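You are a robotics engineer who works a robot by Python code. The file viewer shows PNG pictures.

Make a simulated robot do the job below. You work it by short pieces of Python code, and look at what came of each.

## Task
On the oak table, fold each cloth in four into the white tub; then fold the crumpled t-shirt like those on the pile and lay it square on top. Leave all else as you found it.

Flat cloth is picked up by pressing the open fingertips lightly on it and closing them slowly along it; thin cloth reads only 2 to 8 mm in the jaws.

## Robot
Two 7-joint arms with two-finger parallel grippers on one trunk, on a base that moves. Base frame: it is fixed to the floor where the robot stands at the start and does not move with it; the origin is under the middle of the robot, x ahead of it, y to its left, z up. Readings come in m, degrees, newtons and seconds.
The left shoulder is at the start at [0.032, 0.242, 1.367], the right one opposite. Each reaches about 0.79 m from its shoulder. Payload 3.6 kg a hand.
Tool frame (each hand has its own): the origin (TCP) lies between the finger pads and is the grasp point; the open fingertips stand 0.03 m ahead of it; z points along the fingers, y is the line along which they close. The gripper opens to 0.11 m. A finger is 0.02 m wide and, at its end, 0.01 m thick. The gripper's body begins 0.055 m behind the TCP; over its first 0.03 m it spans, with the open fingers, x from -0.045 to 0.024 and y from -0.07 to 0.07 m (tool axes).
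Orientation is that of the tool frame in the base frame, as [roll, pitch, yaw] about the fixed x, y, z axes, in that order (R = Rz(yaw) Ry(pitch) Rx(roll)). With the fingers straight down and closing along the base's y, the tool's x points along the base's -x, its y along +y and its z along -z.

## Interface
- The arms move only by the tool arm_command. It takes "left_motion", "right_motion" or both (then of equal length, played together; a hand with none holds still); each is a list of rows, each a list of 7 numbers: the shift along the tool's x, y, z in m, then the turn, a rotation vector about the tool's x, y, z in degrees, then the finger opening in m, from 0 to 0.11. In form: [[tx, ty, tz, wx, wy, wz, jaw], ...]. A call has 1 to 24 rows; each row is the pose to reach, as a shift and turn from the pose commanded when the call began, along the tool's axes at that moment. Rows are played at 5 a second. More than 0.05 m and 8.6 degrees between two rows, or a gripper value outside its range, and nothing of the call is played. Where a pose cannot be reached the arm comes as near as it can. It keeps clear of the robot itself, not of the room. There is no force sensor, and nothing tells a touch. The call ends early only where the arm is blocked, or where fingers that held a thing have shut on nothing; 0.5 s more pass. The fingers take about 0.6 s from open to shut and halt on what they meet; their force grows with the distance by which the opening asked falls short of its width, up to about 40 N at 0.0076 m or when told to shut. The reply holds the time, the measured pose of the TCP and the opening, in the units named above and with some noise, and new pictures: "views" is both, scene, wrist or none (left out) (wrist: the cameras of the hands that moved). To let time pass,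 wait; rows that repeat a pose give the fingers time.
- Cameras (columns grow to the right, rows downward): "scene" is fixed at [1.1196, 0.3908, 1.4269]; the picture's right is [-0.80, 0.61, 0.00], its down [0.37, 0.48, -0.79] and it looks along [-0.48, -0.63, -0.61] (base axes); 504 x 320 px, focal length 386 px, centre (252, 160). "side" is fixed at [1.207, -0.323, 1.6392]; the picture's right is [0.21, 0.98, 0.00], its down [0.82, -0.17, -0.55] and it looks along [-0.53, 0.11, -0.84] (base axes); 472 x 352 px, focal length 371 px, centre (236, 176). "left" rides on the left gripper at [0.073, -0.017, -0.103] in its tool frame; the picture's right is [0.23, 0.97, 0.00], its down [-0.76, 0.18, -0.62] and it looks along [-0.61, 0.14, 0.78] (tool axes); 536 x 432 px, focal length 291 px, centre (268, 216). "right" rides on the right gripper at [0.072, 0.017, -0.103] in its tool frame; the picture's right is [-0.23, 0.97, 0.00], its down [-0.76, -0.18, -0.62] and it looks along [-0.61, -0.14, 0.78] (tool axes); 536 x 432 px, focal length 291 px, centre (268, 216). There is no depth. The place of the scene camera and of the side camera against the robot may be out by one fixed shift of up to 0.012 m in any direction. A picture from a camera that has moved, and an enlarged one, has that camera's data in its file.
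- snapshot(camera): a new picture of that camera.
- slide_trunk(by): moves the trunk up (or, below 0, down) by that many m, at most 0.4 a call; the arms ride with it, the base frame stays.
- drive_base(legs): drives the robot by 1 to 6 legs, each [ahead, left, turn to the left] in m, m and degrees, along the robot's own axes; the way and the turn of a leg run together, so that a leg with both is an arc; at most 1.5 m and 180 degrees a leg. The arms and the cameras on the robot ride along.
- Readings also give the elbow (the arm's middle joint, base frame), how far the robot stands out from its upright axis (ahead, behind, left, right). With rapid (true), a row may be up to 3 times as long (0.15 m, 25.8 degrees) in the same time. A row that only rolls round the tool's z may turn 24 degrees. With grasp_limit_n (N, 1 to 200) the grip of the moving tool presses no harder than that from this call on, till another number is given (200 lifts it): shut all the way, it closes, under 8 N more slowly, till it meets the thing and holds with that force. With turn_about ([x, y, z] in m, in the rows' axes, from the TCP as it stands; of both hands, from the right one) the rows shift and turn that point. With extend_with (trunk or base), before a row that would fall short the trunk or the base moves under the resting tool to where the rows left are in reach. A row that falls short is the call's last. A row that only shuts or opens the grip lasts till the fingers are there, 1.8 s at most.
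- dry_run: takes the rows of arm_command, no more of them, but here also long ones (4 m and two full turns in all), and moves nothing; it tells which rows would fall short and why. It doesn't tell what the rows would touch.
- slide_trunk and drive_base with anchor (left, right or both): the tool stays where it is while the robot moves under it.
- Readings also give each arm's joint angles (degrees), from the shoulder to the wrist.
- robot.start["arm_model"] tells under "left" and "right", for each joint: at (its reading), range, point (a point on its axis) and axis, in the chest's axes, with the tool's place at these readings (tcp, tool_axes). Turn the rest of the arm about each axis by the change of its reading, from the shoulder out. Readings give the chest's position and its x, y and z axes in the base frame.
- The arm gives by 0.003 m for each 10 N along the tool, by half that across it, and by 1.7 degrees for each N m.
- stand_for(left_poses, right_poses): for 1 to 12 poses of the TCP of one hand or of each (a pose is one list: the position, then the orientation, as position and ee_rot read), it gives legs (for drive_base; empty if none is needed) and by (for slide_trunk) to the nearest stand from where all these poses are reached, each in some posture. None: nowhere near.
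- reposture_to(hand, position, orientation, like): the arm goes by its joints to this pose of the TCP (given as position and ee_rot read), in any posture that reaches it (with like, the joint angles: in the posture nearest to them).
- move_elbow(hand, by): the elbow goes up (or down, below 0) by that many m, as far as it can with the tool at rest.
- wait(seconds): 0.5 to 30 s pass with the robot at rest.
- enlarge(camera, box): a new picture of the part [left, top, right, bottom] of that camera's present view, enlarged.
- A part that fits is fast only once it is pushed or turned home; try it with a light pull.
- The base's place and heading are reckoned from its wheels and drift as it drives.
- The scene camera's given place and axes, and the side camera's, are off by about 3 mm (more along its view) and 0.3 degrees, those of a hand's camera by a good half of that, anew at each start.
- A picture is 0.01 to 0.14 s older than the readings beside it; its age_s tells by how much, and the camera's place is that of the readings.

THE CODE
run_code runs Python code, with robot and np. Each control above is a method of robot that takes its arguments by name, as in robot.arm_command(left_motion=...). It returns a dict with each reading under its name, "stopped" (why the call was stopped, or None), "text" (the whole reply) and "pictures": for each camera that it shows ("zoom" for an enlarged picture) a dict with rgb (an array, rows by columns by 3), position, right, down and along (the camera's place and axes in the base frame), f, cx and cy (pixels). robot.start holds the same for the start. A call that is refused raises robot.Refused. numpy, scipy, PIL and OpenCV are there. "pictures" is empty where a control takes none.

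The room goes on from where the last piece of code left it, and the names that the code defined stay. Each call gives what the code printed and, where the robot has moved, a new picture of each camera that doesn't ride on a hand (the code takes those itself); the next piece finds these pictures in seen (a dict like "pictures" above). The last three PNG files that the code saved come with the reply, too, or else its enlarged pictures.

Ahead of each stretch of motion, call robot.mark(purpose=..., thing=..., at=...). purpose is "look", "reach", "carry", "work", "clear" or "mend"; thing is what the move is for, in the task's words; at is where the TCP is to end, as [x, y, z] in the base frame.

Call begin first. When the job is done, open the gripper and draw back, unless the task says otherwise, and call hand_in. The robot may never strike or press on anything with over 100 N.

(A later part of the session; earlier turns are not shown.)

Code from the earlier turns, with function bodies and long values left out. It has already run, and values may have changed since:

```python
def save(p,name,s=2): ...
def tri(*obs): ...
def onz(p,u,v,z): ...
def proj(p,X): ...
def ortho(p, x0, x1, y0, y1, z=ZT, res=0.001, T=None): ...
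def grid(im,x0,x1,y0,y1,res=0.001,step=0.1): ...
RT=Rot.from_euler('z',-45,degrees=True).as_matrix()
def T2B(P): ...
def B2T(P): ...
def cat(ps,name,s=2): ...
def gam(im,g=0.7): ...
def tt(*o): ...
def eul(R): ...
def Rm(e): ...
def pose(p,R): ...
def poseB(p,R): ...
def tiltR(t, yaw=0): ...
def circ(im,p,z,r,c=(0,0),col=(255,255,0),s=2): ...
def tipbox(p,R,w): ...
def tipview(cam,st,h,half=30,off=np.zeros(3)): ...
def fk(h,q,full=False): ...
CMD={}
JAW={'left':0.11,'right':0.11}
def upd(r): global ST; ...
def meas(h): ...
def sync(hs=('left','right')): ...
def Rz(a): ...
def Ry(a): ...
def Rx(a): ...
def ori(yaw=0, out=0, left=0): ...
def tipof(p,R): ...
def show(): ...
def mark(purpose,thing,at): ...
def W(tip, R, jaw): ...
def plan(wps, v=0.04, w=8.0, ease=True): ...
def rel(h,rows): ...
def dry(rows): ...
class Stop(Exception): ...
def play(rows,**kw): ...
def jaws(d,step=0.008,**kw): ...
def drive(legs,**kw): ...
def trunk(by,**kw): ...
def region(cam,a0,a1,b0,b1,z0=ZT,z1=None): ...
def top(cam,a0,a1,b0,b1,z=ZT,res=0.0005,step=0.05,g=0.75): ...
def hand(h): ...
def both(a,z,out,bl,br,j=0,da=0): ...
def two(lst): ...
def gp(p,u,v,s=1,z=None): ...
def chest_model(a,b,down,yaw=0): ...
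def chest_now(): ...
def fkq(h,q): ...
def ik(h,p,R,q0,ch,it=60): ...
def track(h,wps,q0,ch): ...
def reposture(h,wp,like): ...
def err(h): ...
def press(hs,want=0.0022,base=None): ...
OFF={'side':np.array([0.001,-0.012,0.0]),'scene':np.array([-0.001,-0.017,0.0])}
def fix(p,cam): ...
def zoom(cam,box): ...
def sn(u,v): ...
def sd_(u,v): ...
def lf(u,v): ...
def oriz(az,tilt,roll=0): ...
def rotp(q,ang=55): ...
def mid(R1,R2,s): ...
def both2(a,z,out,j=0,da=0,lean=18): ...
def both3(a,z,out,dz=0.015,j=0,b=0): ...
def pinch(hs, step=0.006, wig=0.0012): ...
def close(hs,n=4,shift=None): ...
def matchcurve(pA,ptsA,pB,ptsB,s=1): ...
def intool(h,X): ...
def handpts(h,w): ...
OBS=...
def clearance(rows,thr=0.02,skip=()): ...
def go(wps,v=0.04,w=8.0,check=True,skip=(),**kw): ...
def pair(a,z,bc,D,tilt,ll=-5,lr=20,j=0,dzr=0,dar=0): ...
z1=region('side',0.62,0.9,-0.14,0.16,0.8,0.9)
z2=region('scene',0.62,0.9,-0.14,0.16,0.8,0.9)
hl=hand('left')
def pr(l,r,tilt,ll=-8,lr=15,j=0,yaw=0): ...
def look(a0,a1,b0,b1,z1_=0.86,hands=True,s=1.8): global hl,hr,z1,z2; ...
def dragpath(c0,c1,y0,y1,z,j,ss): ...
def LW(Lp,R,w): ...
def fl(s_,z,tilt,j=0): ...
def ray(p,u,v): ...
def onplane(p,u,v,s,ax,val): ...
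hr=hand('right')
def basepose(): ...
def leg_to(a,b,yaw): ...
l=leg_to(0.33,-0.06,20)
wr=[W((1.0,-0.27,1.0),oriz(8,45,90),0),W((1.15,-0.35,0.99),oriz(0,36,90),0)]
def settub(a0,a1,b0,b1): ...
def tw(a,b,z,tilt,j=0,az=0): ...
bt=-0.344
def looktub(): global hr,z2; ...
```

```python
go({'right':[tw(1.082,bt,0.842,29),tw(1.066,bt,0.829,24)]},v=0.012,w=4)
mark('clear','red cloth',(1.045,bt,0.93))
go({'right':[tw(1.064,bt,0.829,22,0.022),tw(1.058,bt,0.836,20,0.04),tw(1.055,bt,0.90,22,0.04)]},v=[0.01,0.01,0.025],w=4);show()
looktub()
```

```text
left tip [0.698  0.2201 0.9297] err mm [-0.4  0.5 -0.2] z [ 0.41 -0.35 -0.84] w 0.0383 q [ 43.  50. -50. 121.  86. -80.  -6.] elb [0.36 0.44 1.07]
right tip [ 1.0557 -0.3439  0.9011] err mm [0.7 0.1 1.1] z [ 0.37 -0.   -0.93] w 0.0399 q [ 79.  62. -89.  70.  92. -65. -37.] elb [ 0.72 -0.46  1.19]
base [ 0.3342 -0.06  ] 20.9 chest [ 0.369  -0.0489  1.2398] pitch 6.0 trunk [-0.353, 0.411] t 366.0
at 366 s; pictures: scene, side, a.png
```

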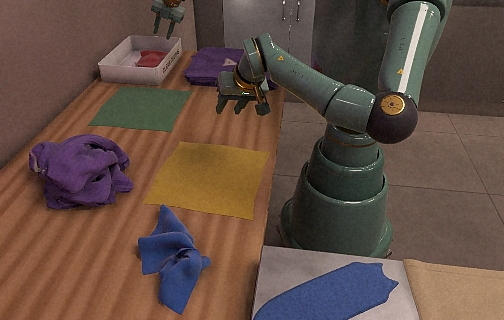

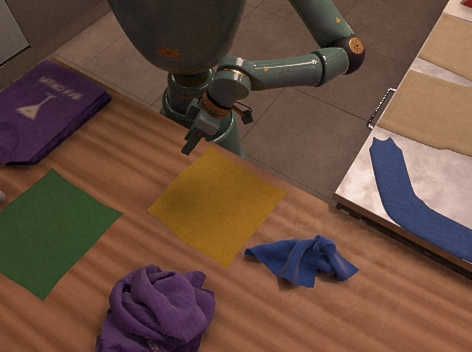

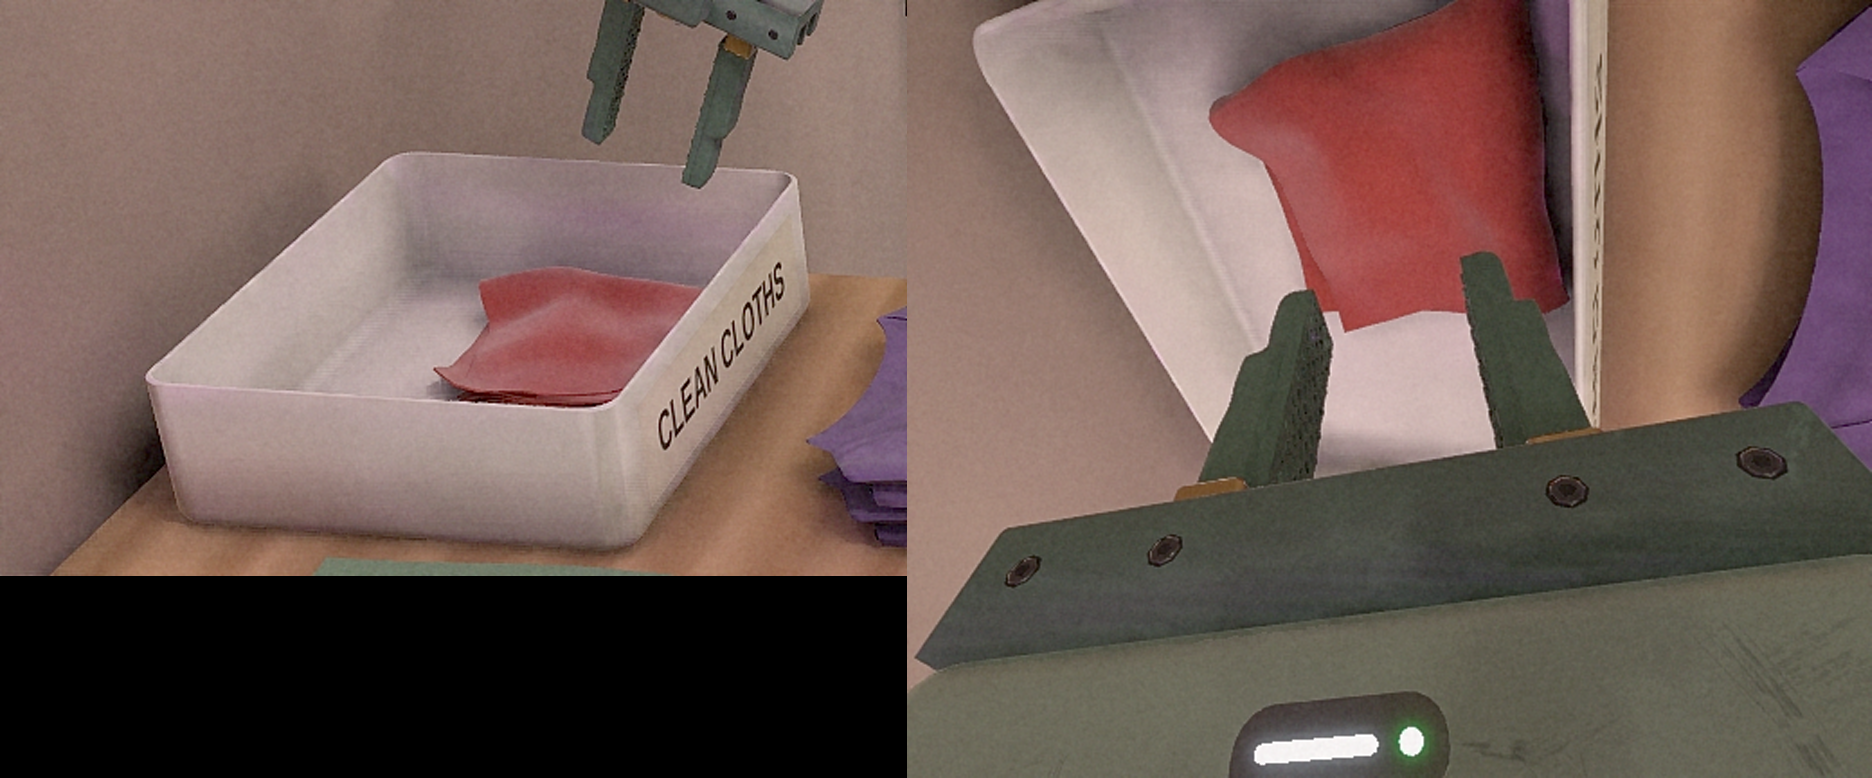

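```python
cat([top(hr,0.99,1.25,-0.45,-0.2,z=0.815)],'c.png',1.3)
def rot_b(R,th): return Ry(th)@R
for (a,d) in [(0.22,0.128),(0.246,0.128)]:
    chm=chest_model(a,0.017,d,0);print(a,d)
    Rg=oriz(28,64,90)
    track('right',[W((0.925,-0.085,0.805),ori(90,30,10),0),W((0.583,-0.085,0.805),ori(90,30,10),0),W((0.51,-0.11,0.835),Rg,0),W((0.556,-0.09,0.803),Rg,0),W((0.62,-0.09,0.88),Ry(35)@Rg,0),W((0.70,-0.09,0.88),Ry(70)@Rg,0),W((0.775,-0.09,0.82),Ry(82)@Rg,0)],[60,40,-90,100,40,-70,20],chm)
def sf(L,Rr):
    f=lambda wp:[float(v) for v in T2B(wp[0])]+[float(v) for v in eul(RT@wp[1])]
    kw={}
    if L: kw['left_poses']=[f(w) for w in L]
    if Rr: kw['right_poses']=[f(w) for w in Rr]
    return robot.stand_for(**kw)['text']
Rg=oriz(28,64,90);Lg=oriz(-28,64,-90)
print(sf([W((0.51,0.145,0.835),Lg,0),W((0.556,0.124,0.803),Lg,0),W((0.775,0.124,0.82),Ry(80)@Lg,0),W((0.925,0.12,0.805),ori(-90,30,-10),0)],[W((0.51,-0.11,0.835),Rg,0),W((0.556,-0.09,0.803),Rg,0),W((0.775,-0.09,0.82),Ry(80)@Rg,0),W((0.925,-0.085,0.805),ori(90,30,10),0)]))
```

```text
0.22 0.128
   [ 0.925 -0.085  0.805] [ 71.  -2. -86.  17.  85. -42. -53.] err 0.000 elb [ 0.56 -0.19  1.11]
   [ 0.583 -0.085  0.805] [  58.   39. -104.  124.   37.  -88.   41.] err 0.000 elb [ 0.48 -0.4   1.07]
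   [ 0.51  -0.11   0.835] [  49.   50. -127.  129.  -30.  -86.   42.] err 0.000 elb [ 0.41 -0.45  1.07]
   [ 0.556 -0.09   0.803] [  52.   43. -124.  119.  -27.  -81.   43.] err 0.000 elb [ 0.44 -0.42  1.05]
   [ 0.62 -0.09  0.88] [  92.   46. -125.  128.   37.  -49.   17.] err 0.000 elb [ 0.51 -0.43  1.2 ]
   [ 0.7  -0.09  0.88] [ 100.   29. -127.   84.  143.  -52.  -56.] err 0.000 elb [ 0.56 -0.35  1.24]
   [ 0.775 -0.09   0.82 ] [  74.   -2. -108.    4.  164. -103.  -66.] err 0.019 elb [ 0.57 -0.24  1.13]
0.246 0.128
   [ 0.925 -0.085  0.805] [ 71.  10. -91.  44.  73. -46. -30.] err 0.000 elb [ 0.58 -0.25  1.1 ]
   [ 0.583 -0.085  0.805] [  53.   39. -103.  128.   34.  -93.   42.] err 0.000 elb [ 0.49 -0.4   1.05]
   [ 0.51  -0.11   0.835] [  46.   50. -128.  130.  -33.  -90.   42.] err 0.000 elb [ 0.43 -0.45  1.06]
   [ 0.556 -0.09   0.803] [  48.   44. -125.  120.  -28.  -84.   44.] err 0.000 elb [ 0.45 -0.42  1.05]
   [ 0.62 -0.09  0.88] [  88.   48. -123.  133.   36.  -54.   19.] err 0.000 elb [ 0.52 -0.44  1.19]
   [ 0.7  -0.09  0.88] [ 101.   31. -128.   92.  138.  -48.  -52.] err 0.000 elb [ 0.58 -0.37  1.24]
   [ 0.775 -0.09   0.82 ] [  80.   10. -116.   32.  164.  -88.  -64.] err 0.000 elb [ 0.6  -0.25  1.14]
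legs: [[0.075, 0.075, 0.0], [0.0, 0.0, -15.0]]
by: 0.0
at 366 s; pictures: scene, side, c.png
```

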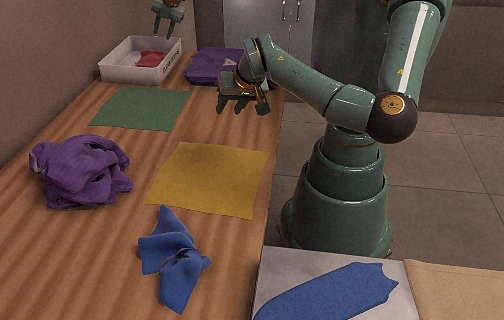

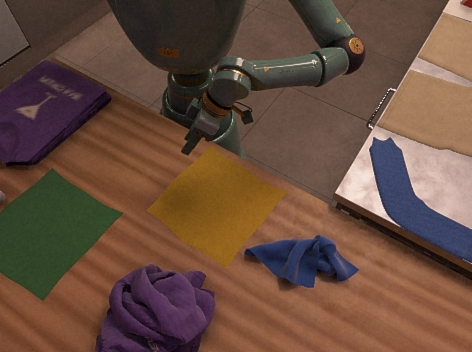

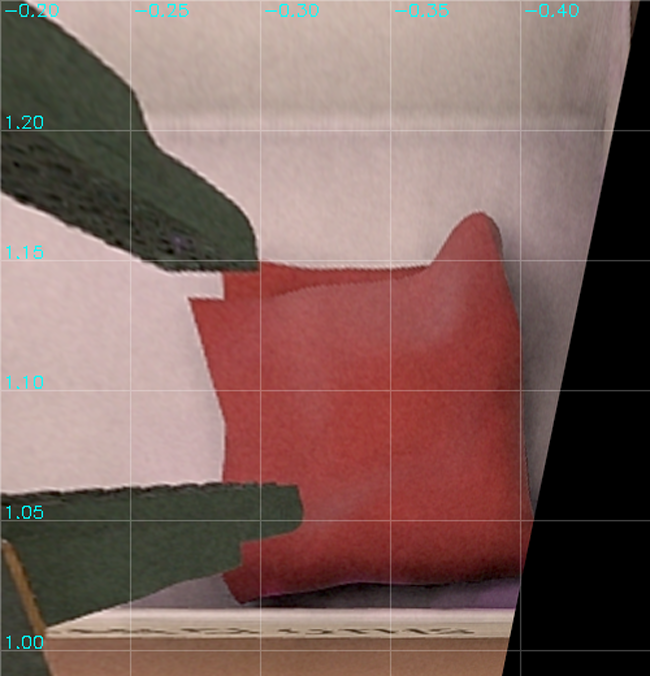

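```python
mark('reach','green cloth: near edge',(0.91,-0.09,0.83))
go({'right':[W((1.02,-0.30,0.945),oriz(5,25,90),0.03),W((0.97,-0.07,0.94),Rz(21)@ori(90,28,10),0.0)]},v=0.045)
drive([leg_to(0.26,0.017,0)])
go(two([pr((0.905,0.118,0.86),(0.905,-0.085,0.86),30,-10,10)]),v=0.04);show()
look(0.85,1.16,-0.15,0.18,0.82)
cat([top(hl,0.8,1.0,0.0,0.22),top(hr,0.8,1.0,-0.2,0.02),top('side',0.8,1.2,-0.16,0.22,res=0.001)],'c.png',1.2)
```

```text
left tip [0.9042 0.119  0.86  ] err mm [-0.8  1.   0. ] z [ 0.5  -0.15 -0.85] w 0.0 q [ 57.  19. -59.  72.  57. -75. -20.] elb [0.57 0.33 1.06]
right tip [ 0.9046 -0.084   0.8604] err mm [-0.4  1.1  0.4] z [ 0.5   0.15 -0.85] w 0.0 q [ 74.  21. -89.  70.  67. -61. -11.] elb [ 0.59 -0.31  1.12]
base [0.2605 0.0164] -0.5 chest [0.2983 0.0154 1.2385] pitch 6.1 trunk [-0.352, 0.411] t 371.7
at 372 s; pictures: scene, side, a.png, b.png, c.png
```

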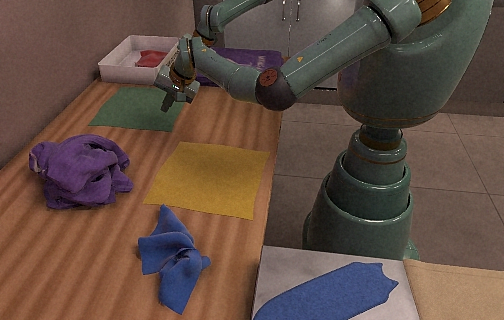

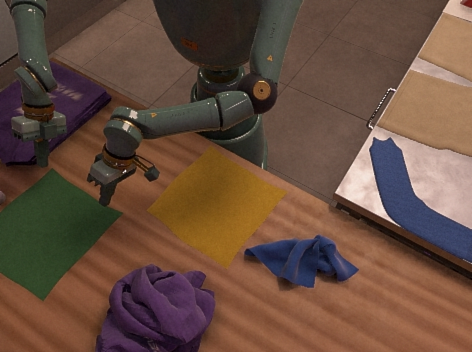

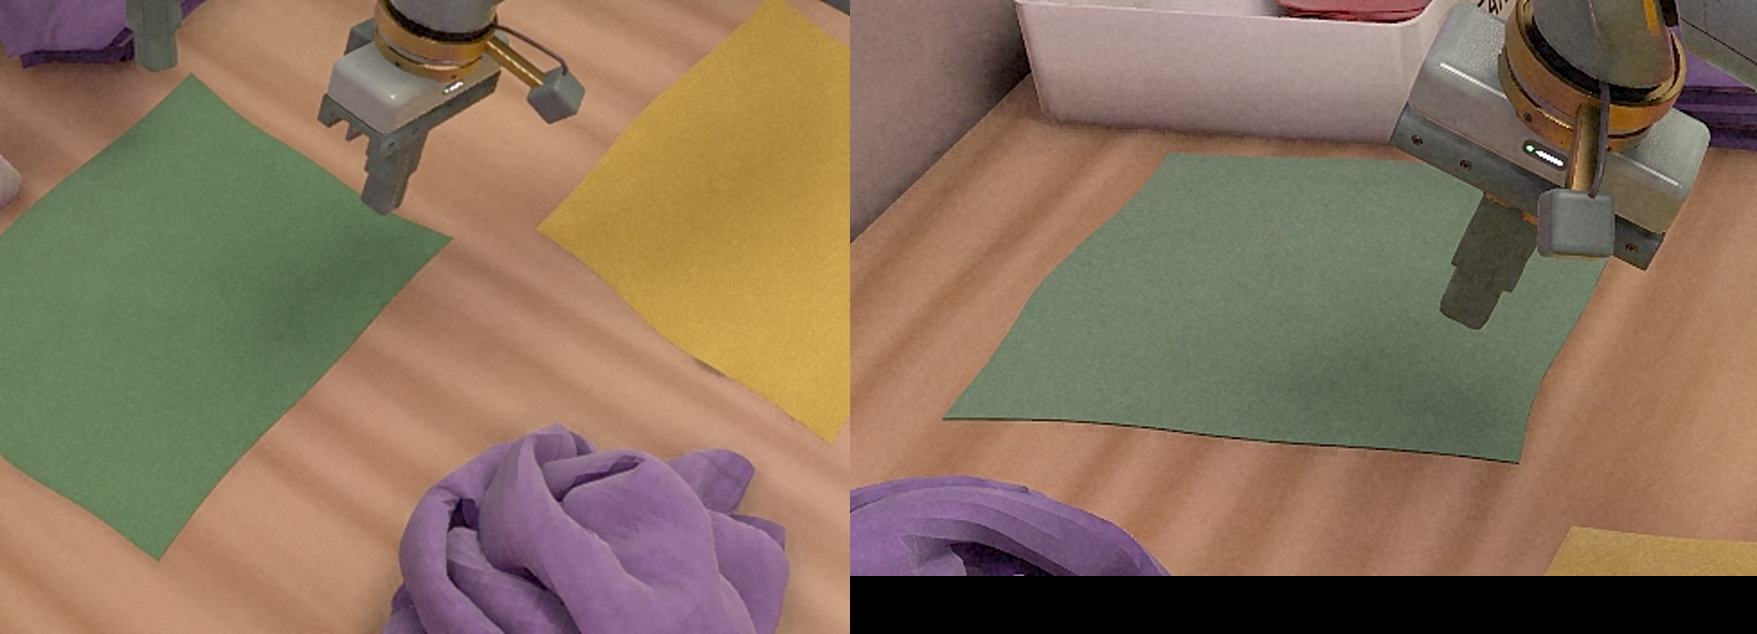

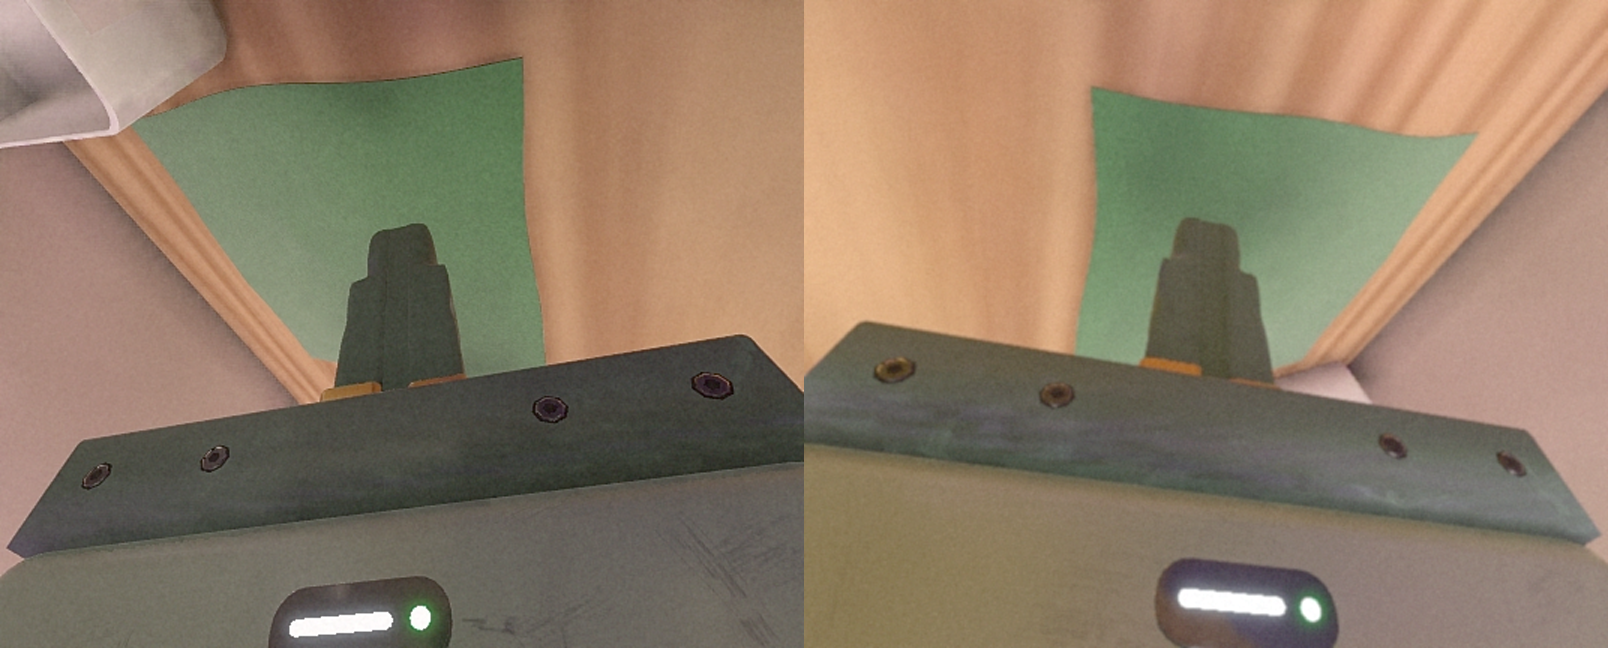

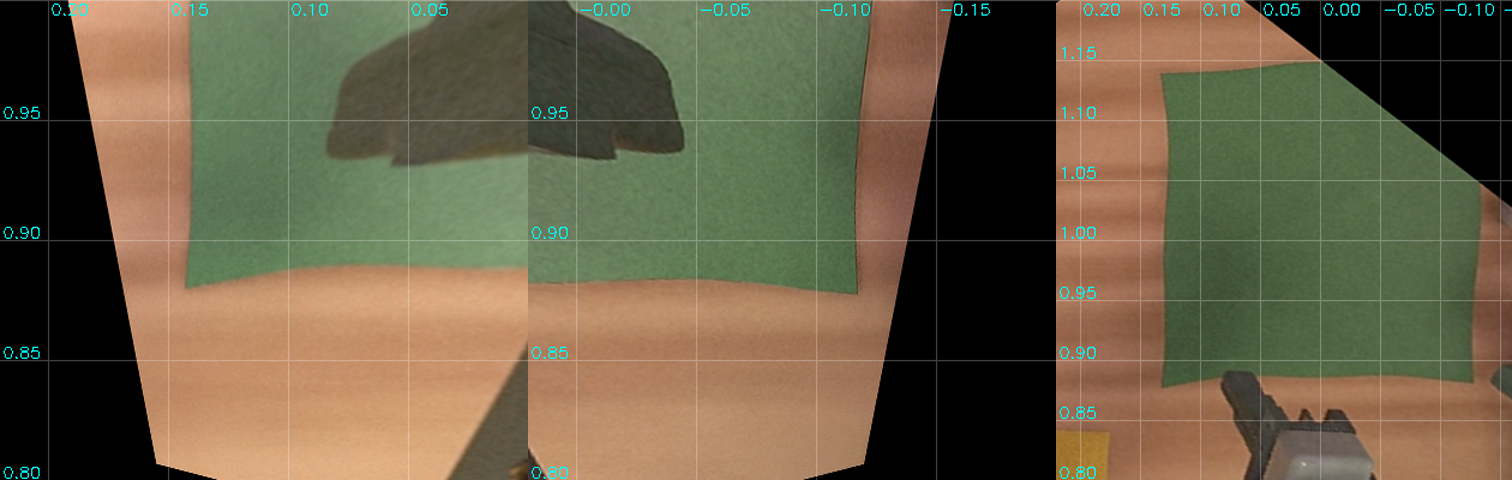

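```python
print(OFF)
OFF['side']=np.array([0.004,-0.006,0]);OFF['scene']=np.array([0.002,-0.011,0])
b0={h:err(h)[2] for h in ('left','right')}
go(two([pr((0.932,0.110,0.815),(0.928,-0.086,0.815),30,-10,10),pr((0.932,0.110,0.8045),(0.928,-0.086,0.8045),30,-10,10)]),v=[0.025,0.006]);show()
press(['left','right'],0.0014,b0)
zl_,zr_=[tipof(*CMD[h])[2] for h in ('left','right')]
mark('work','green cloth: slide it to the front edge',(0.58,0.11,0.83))
go(two([pr((0.91,0.110,zl_),(0.906,-0.086,zr_),30,-10,10),pr((0.76,0.112,zl_),(0.756,-0.084,zr_),30,-10,10)]),v=[0.012,0.022]);show()
look(0.68,1.0,-0.15,0.18,0.82)
```

```text
{'side': array([ 0.004, -0.015,  0.   ]), 'scene': array([ 0.002, -0.02 ,  0.   ])}
clearance {('left', 'shirt'): (0.016, 4)}
left tip [0.9314 0.1098 0.8049] err mm [-0.5 -0.2  0.4] z [ 0.5  -0.15 -0.85] w 0.0 q [ 58.  10. -60.  50.  53. -60. -33.] elb [0.58 0.28 1.06]
right tip [ 0.9282 -0.0852  0.8047] err mm [0.2 0.9 0.2] z [ 0.5   0.15 -0.85] w 0.0 q [ 69.  12. -88.  50.  67. -50. -24.] elb [ 0.59 -0.27  1.1 ]
base [0.2605 0.0164] -0.5 chest [0.2985 0.0154 1.2385] pitch 6.1 trunk [-0.352, 0.411] t 373.8
press {'left': (np.float64(0.8027), np.float64(1.3)), 'right': (np.float64(0.8005), np.float64(1.4))}
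left tip [0.7588 0.1126 0.8056] err mm [-1.4  0.6  2.8] z [ 0.51 -0.15 -0.85] w 0.0 q [ 38.  29. -61. 102.  42. -82.  -1.] elb [0.48 0.38 1.  ]
right tip [ 0.7559 -0.0834  0.8036] err mm [-0.2  0.6  3. ] z [ 0.5   0.15 -0.85] w 0.0 q [ 62.  33. -93. 101.  46. -71.  18.] elb [ 0.54 -0.37  1.08]
base [0.2605 0.0164] -0.5 chest [0.2976 0.0155 1.2387] pitch 6.0 trunk [-0.352, 0.411] t 377.6
at 378 s; pictures: scene, side, a.png, b.png
```

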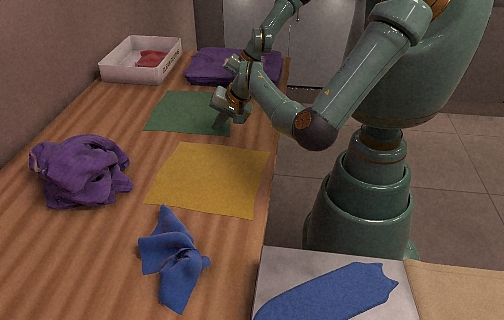

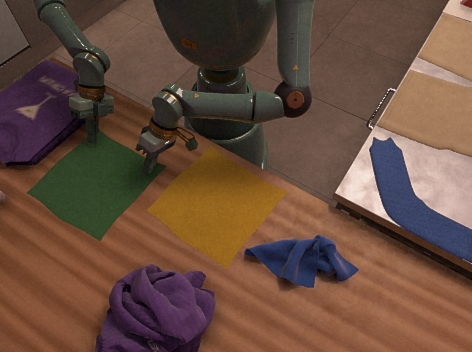

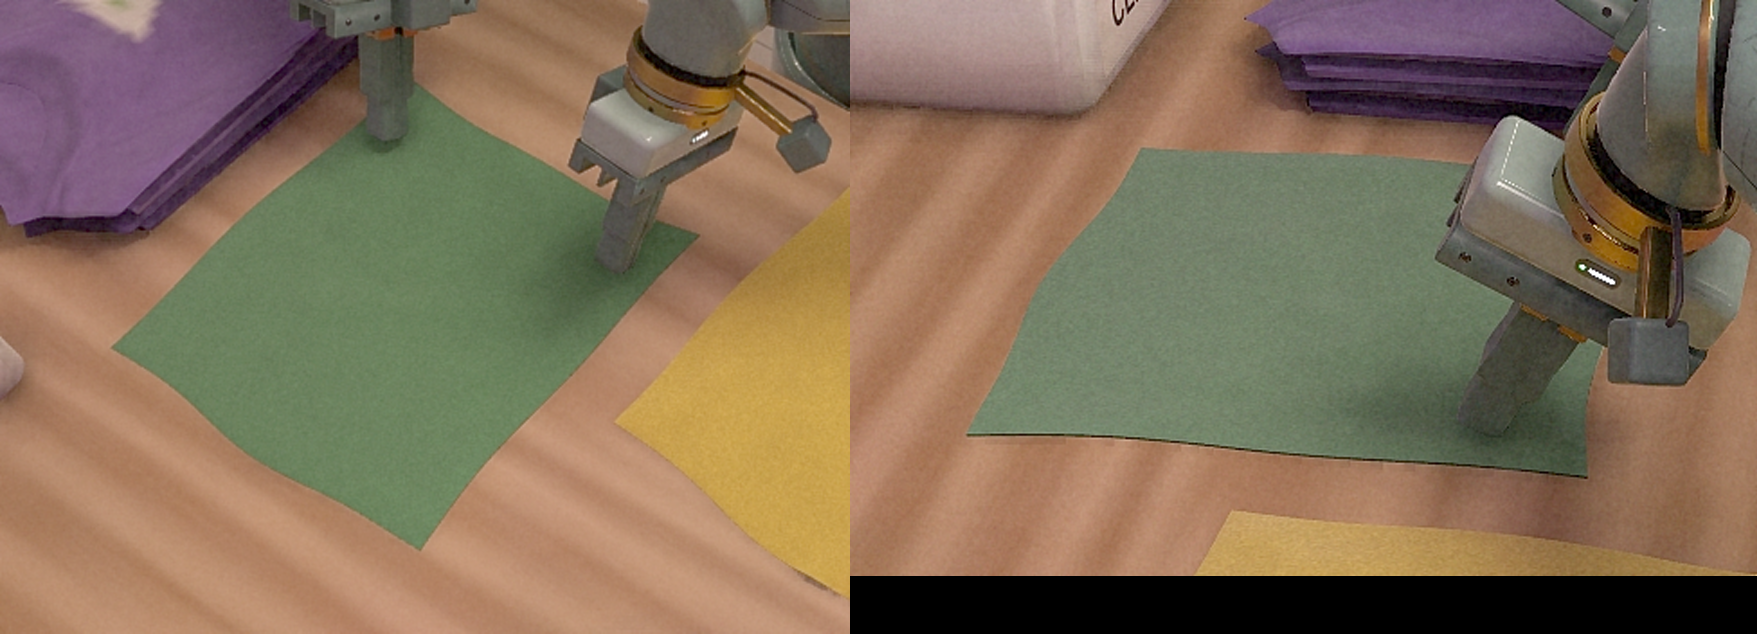

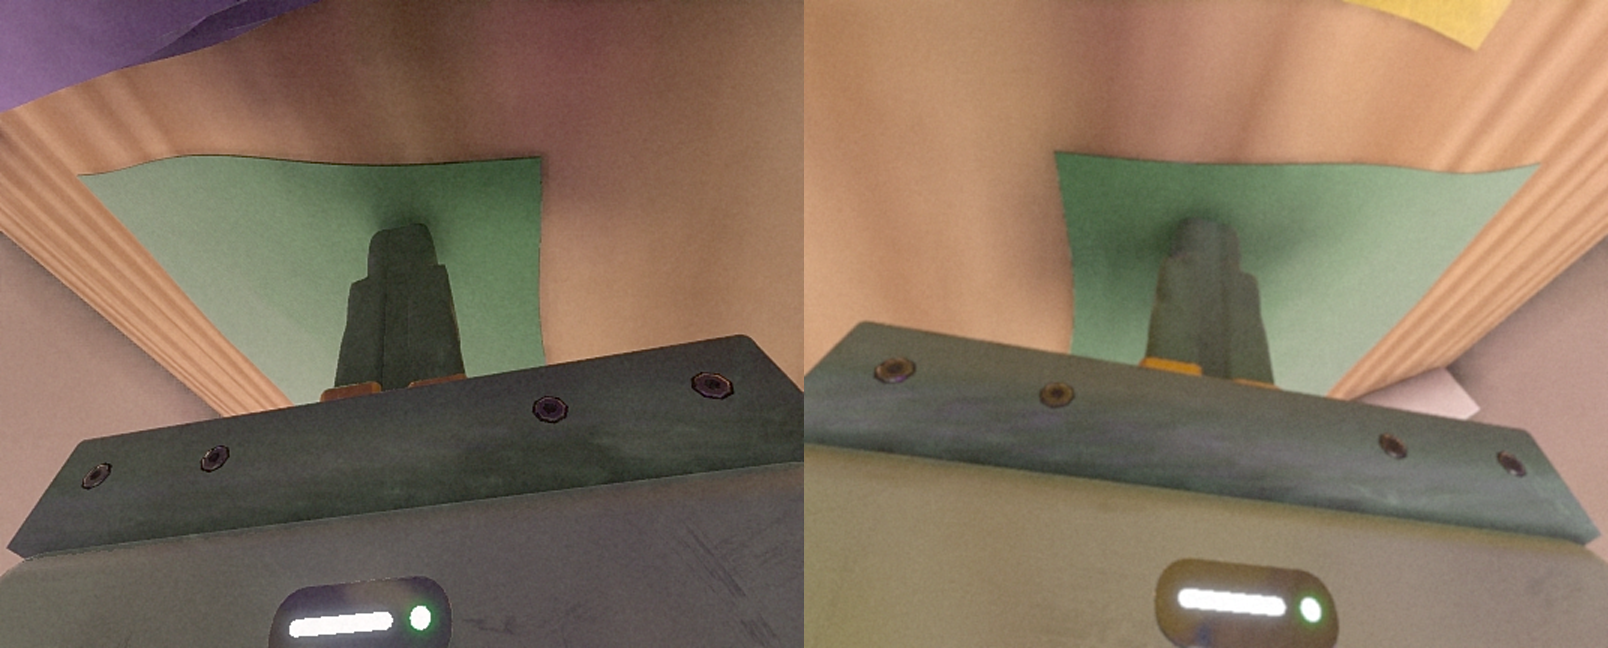

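```python
go(two([pr((0.587,0.114,zl_+0.002),(0.587,-0.082,zr_+0.002),30,-10,10)]),v=0.022);show()
look(0.5,0.83,-0.15,0.18,0.82)
cat([top(hl,0.5,0.68,0.0,0.22),top(hr,0.5,0.68,-0.2,0.02),top('side',0.5,0.85,-0.16,0.22,res=0.001)],'c.png',1.2)
```

```text
left tip [0.5864 0.1137 0.8064] err mm [-0.7 -0.4  1.6] z [ 0.51 -0.15 -0.85] w 0.0 q [ 18.  37. -68. 130.  27. -97.  17.] elb [0.39 0.42 0.98]
right tip [ 0.5874 -0.081   0.8061] err mm [0.3 1.  3.5] z [ 0.5   0.15 -0.85] w 0.0 q [ 47.  39. -98. 129.  33. -96.  40.] elb [ 0.48 -0.4   1.04]
base [0.2605 0.0164] -0.5 chest [0.2979 0.0155 1.2385] pitch 6.0 trunk [-0.352, 0.411] t 379.7
at 380 s; pictures: scene, side, a.png, b.png, c.png
```

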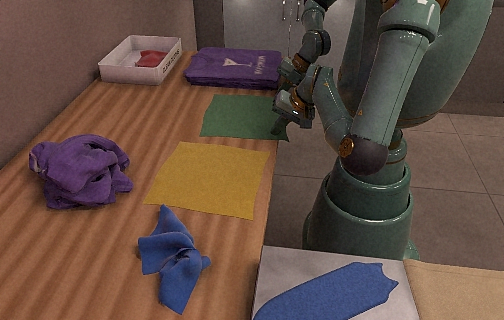

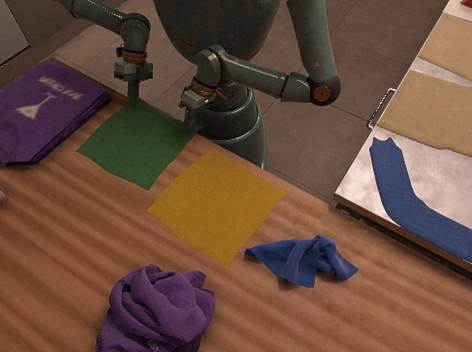

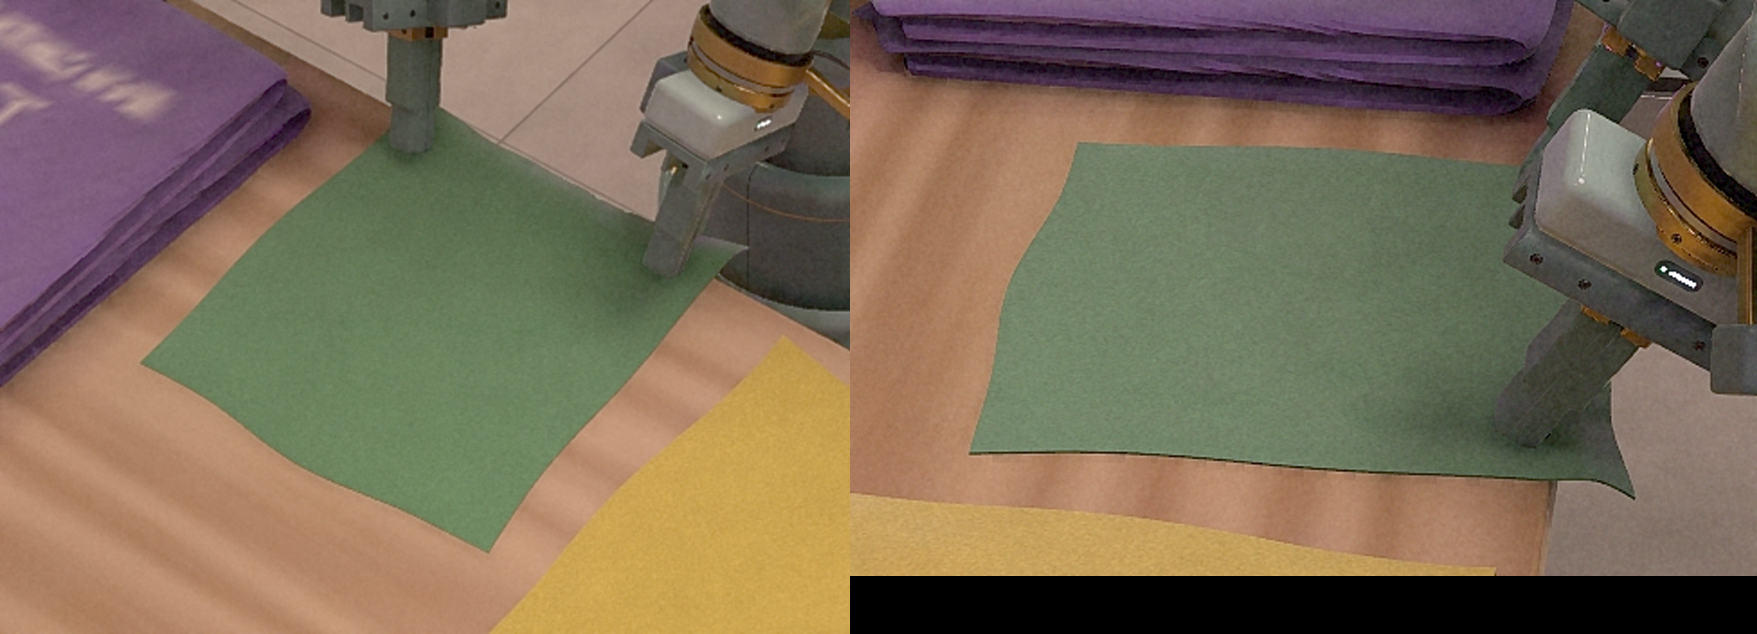

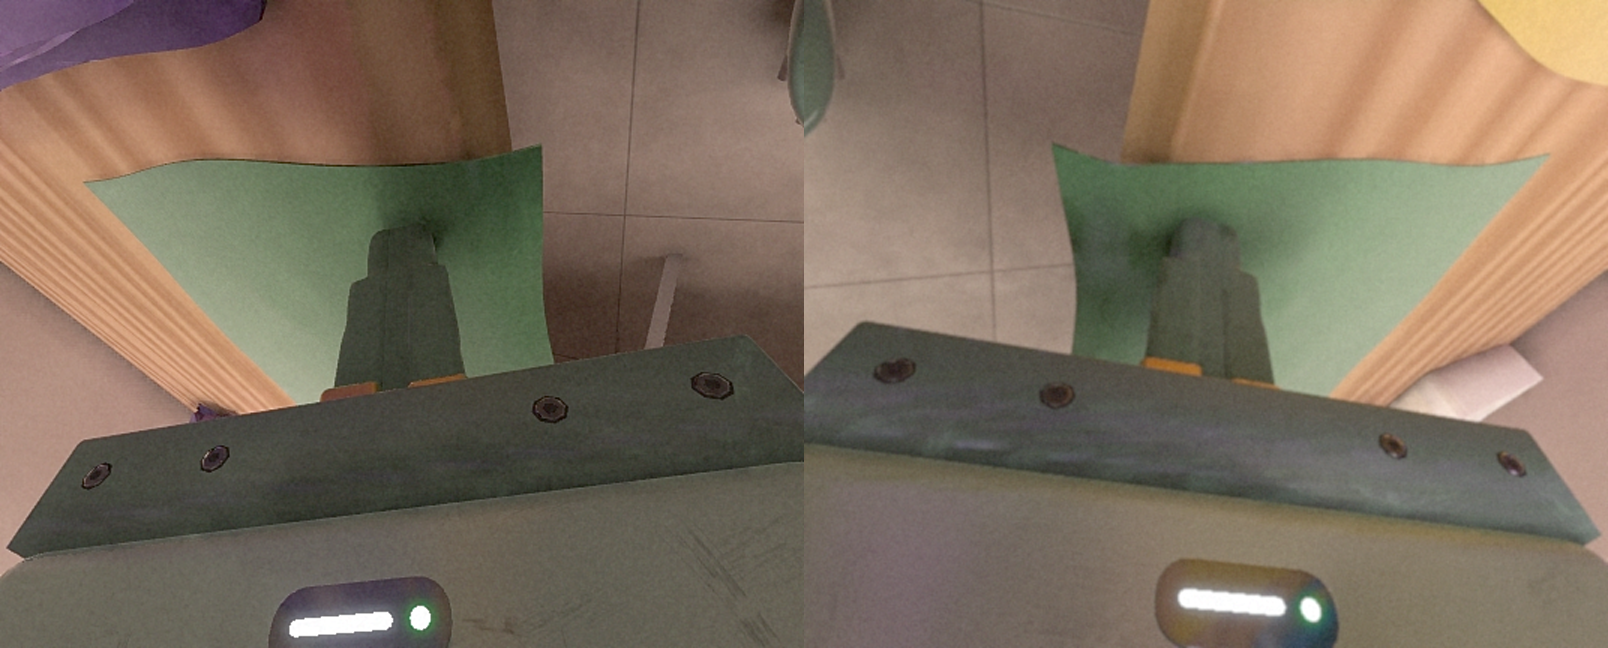

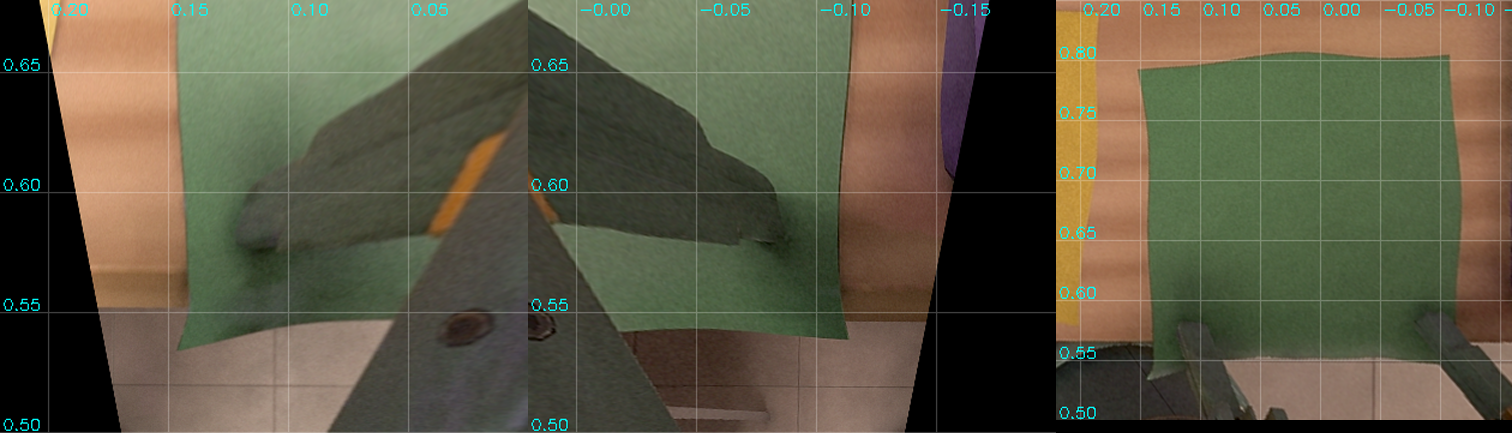

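```python
Rg=oriz(22,64,90);Lg=oriz(-22,64,-90)
def planar_in(Lp,R,w=0.04):
    d=R[:,2].copy();d[2]=0;d/=np.linalg.norm(d);Lp=np.array(Lp)
    return [LW(Lp-0.04*d+np.array([0,0,0.004]),R,w),LW(Lp,R,w)]
def planar_close(Lp,R):
    Lp=np.array(Lp);return [LW((Lp[0]+0.001,Lp[1],0.795),R,0.018),LW((Lp[0]+0.002,Lp[1],0.802),R,0.0)]
LpL=(0.559,0.124,0.782);LpR=(0.554,-0.091,0.782)
wl=[W((0.578,0.116,0.825),ori(-90,36,-12),0.008),W((0.528,0.135,0.828),mid(ori(-90,36,-12),Lg,0.8),0.03)]+planar_in(LpL,Lg)
wr=[W((0.578,-0.084,0.825),ori(90,36,12),0.008),W((0.524,-0.102,0.828),mid(ori(90,36,12),Rg,0.8),0.03)]+planar_in(LpR,Rg)
mark('reach','green cloth: near corners',(0.54,0.13,0.815))
go({'left':wl,'right':wr},v=[0.02,0.025,0.02,0.015],skip=('table',));show()
hr=hand('right');hl=hand('left');cat([gam(hr['rgb'],0.7),gam(hl['rgb'],0.7)],'b.png',1.5)
```

```text
left tip [0.5666 0.1213 0.8   ] err mm [-0.6  0.5  0.1] z [ 0.83 -0.33 -0.44] w 0.0396 q [ 15.  46. -88. 120. -38. -71.  24.] elb [0.36 0.46 1.  ]
right tip [ 0.5619 -0.0867  0.8006] err mm [-0.2  0.9  0.7] z [ 0.83  0.34 -0.44] w 0.0399 q [  43.   40. -122.  120.  -23.  -94.   45.] elb [ 0.46 -0.41  1.02]
base [0.2605 0.0164] -0.5 chest [0.298  0.0155 1.2383] pitch 6.0 trunk [-0.352, 0.411] t 383.0
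at 383 s; pictures: scene, side, b.png
```

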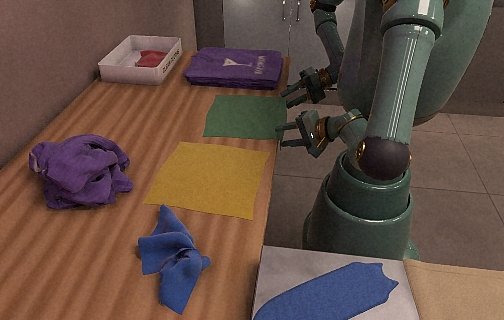

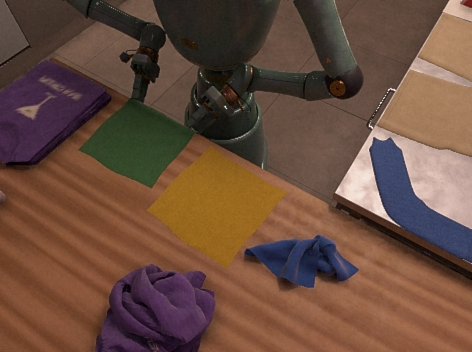

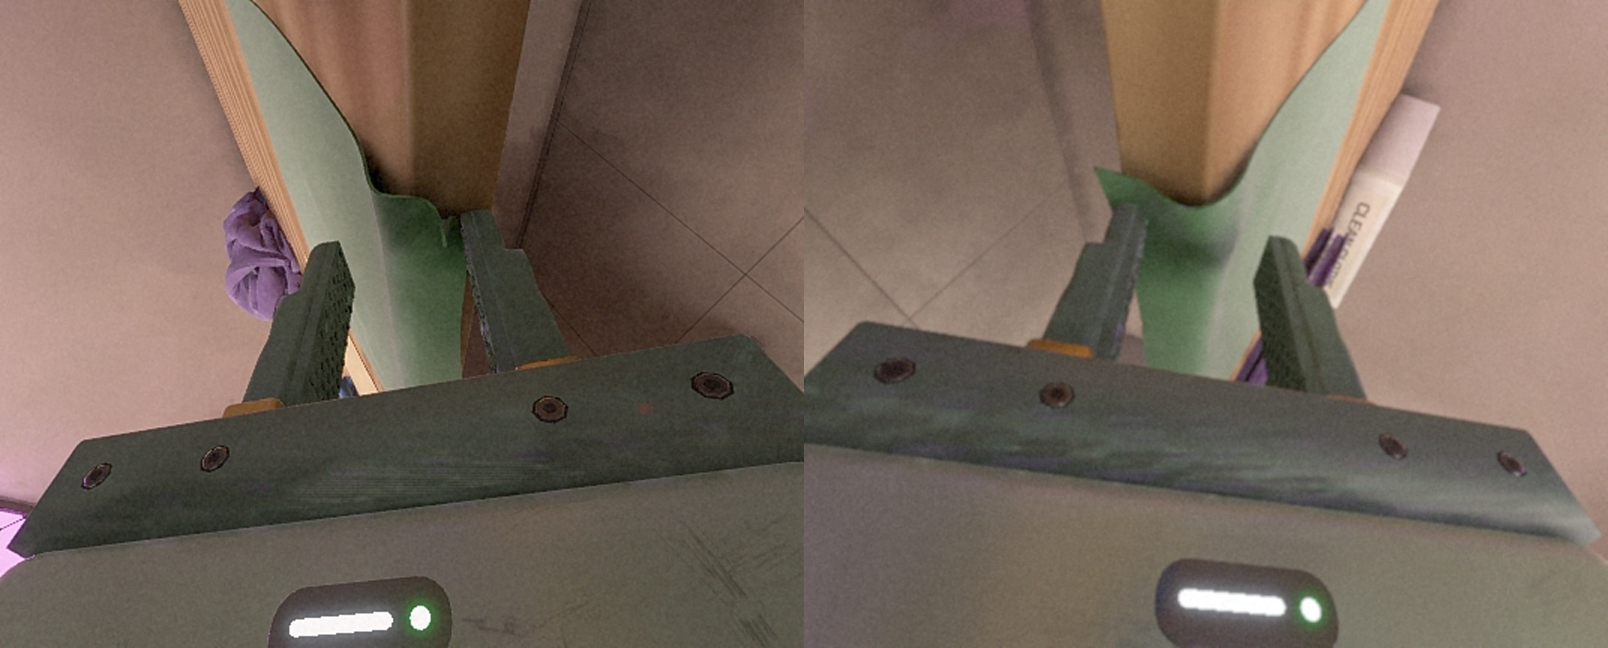

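```python
zr=robot.enlarge(camera='right',box=[210,80,370,220])['pictures']['zoom'];zq=robot.enlarge(camera='left',box=[170,80,330,220])['pictures']['zoom']
cat([gam(zr['rgb'],0.6),gam(zq['rgb'],0.7)],'a.png',1.6)
zc=region('scene',0.5,0.62,-0.13,0.17,0.76,0.83);cat([gam(zc['rgb'],0.6)],'b.png',2)
```

```text
at 383 s; pictures: a.png, b.png
```

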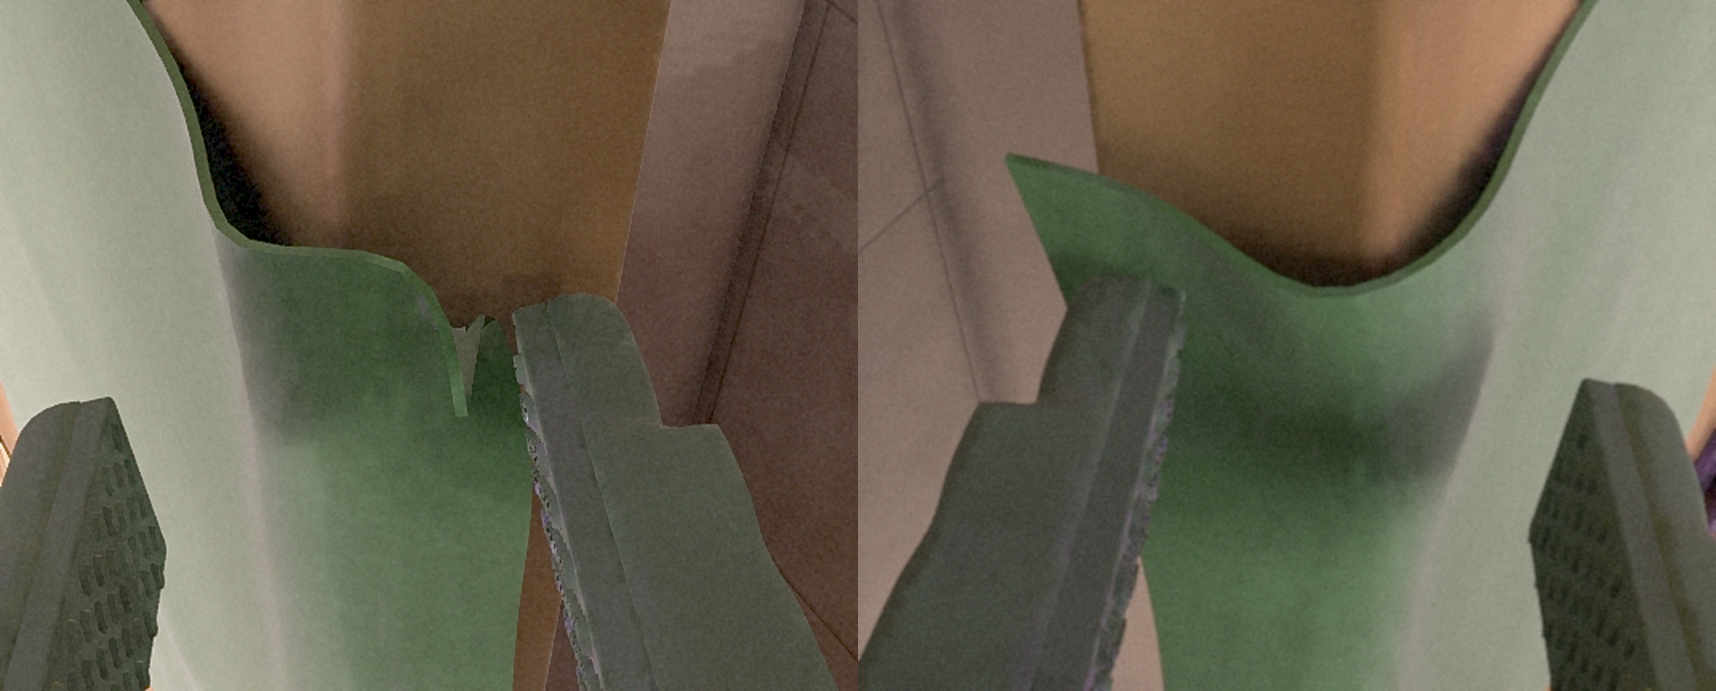

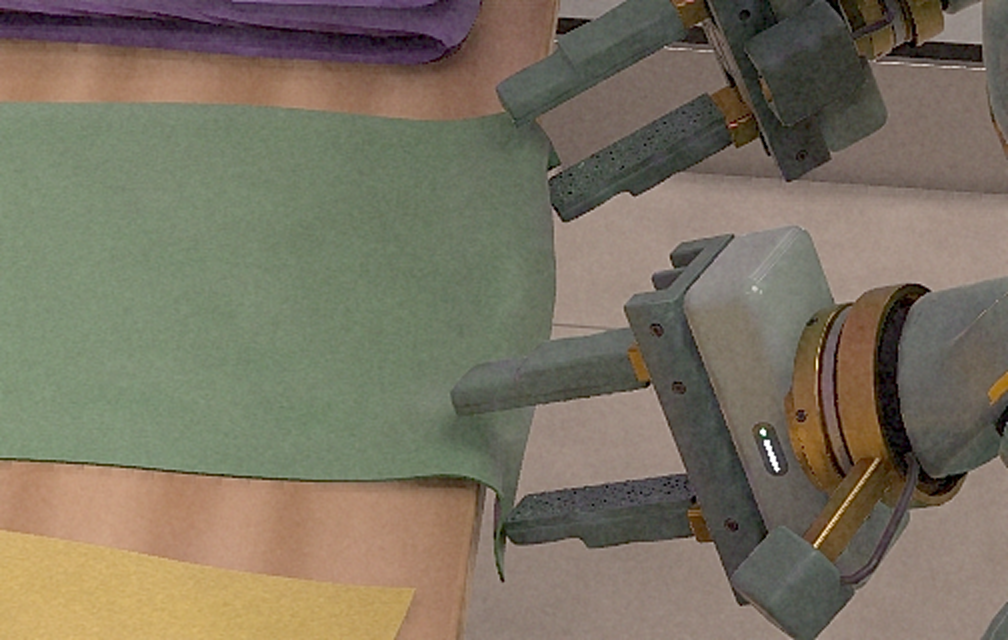

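```python
mark('mend','green cloth: get the lower fingers under its edge',(0.53,0.13,0.80))
go({'left':[LW((0.540,0.130,0.778),Lg,0.045),LW((0.538,0.130,0.760),Lg,0.058)],'right':[LW((0.535,-0.097,0.778),Rg,0.045),LW((0.533,-0.097,0.762),Rg,0.056)]},v=0.012,skip=('table',))
def both_zoom():
    global zr,zq,zc
    zr=robot.enlarge(camera='right',box=[190,60,390,240])['pictures']['zoom'];zq=robot.enlarge(camera='left',box=[150,60,350,240])['pictures']['zoom']
    cat([gam(zr['rgb'],0.6),gam(zq['rgb'],0.7)],'a.png',1.6)
both_zoom()
zc=region('scene',0.5,0.62,-0.13,0.17,0.76,0.83);cat([gam(zc['rgb'],0.6)],'b.png',2)
```

```text
at 384 s; pictures: scene, side, a.png, b.png
```

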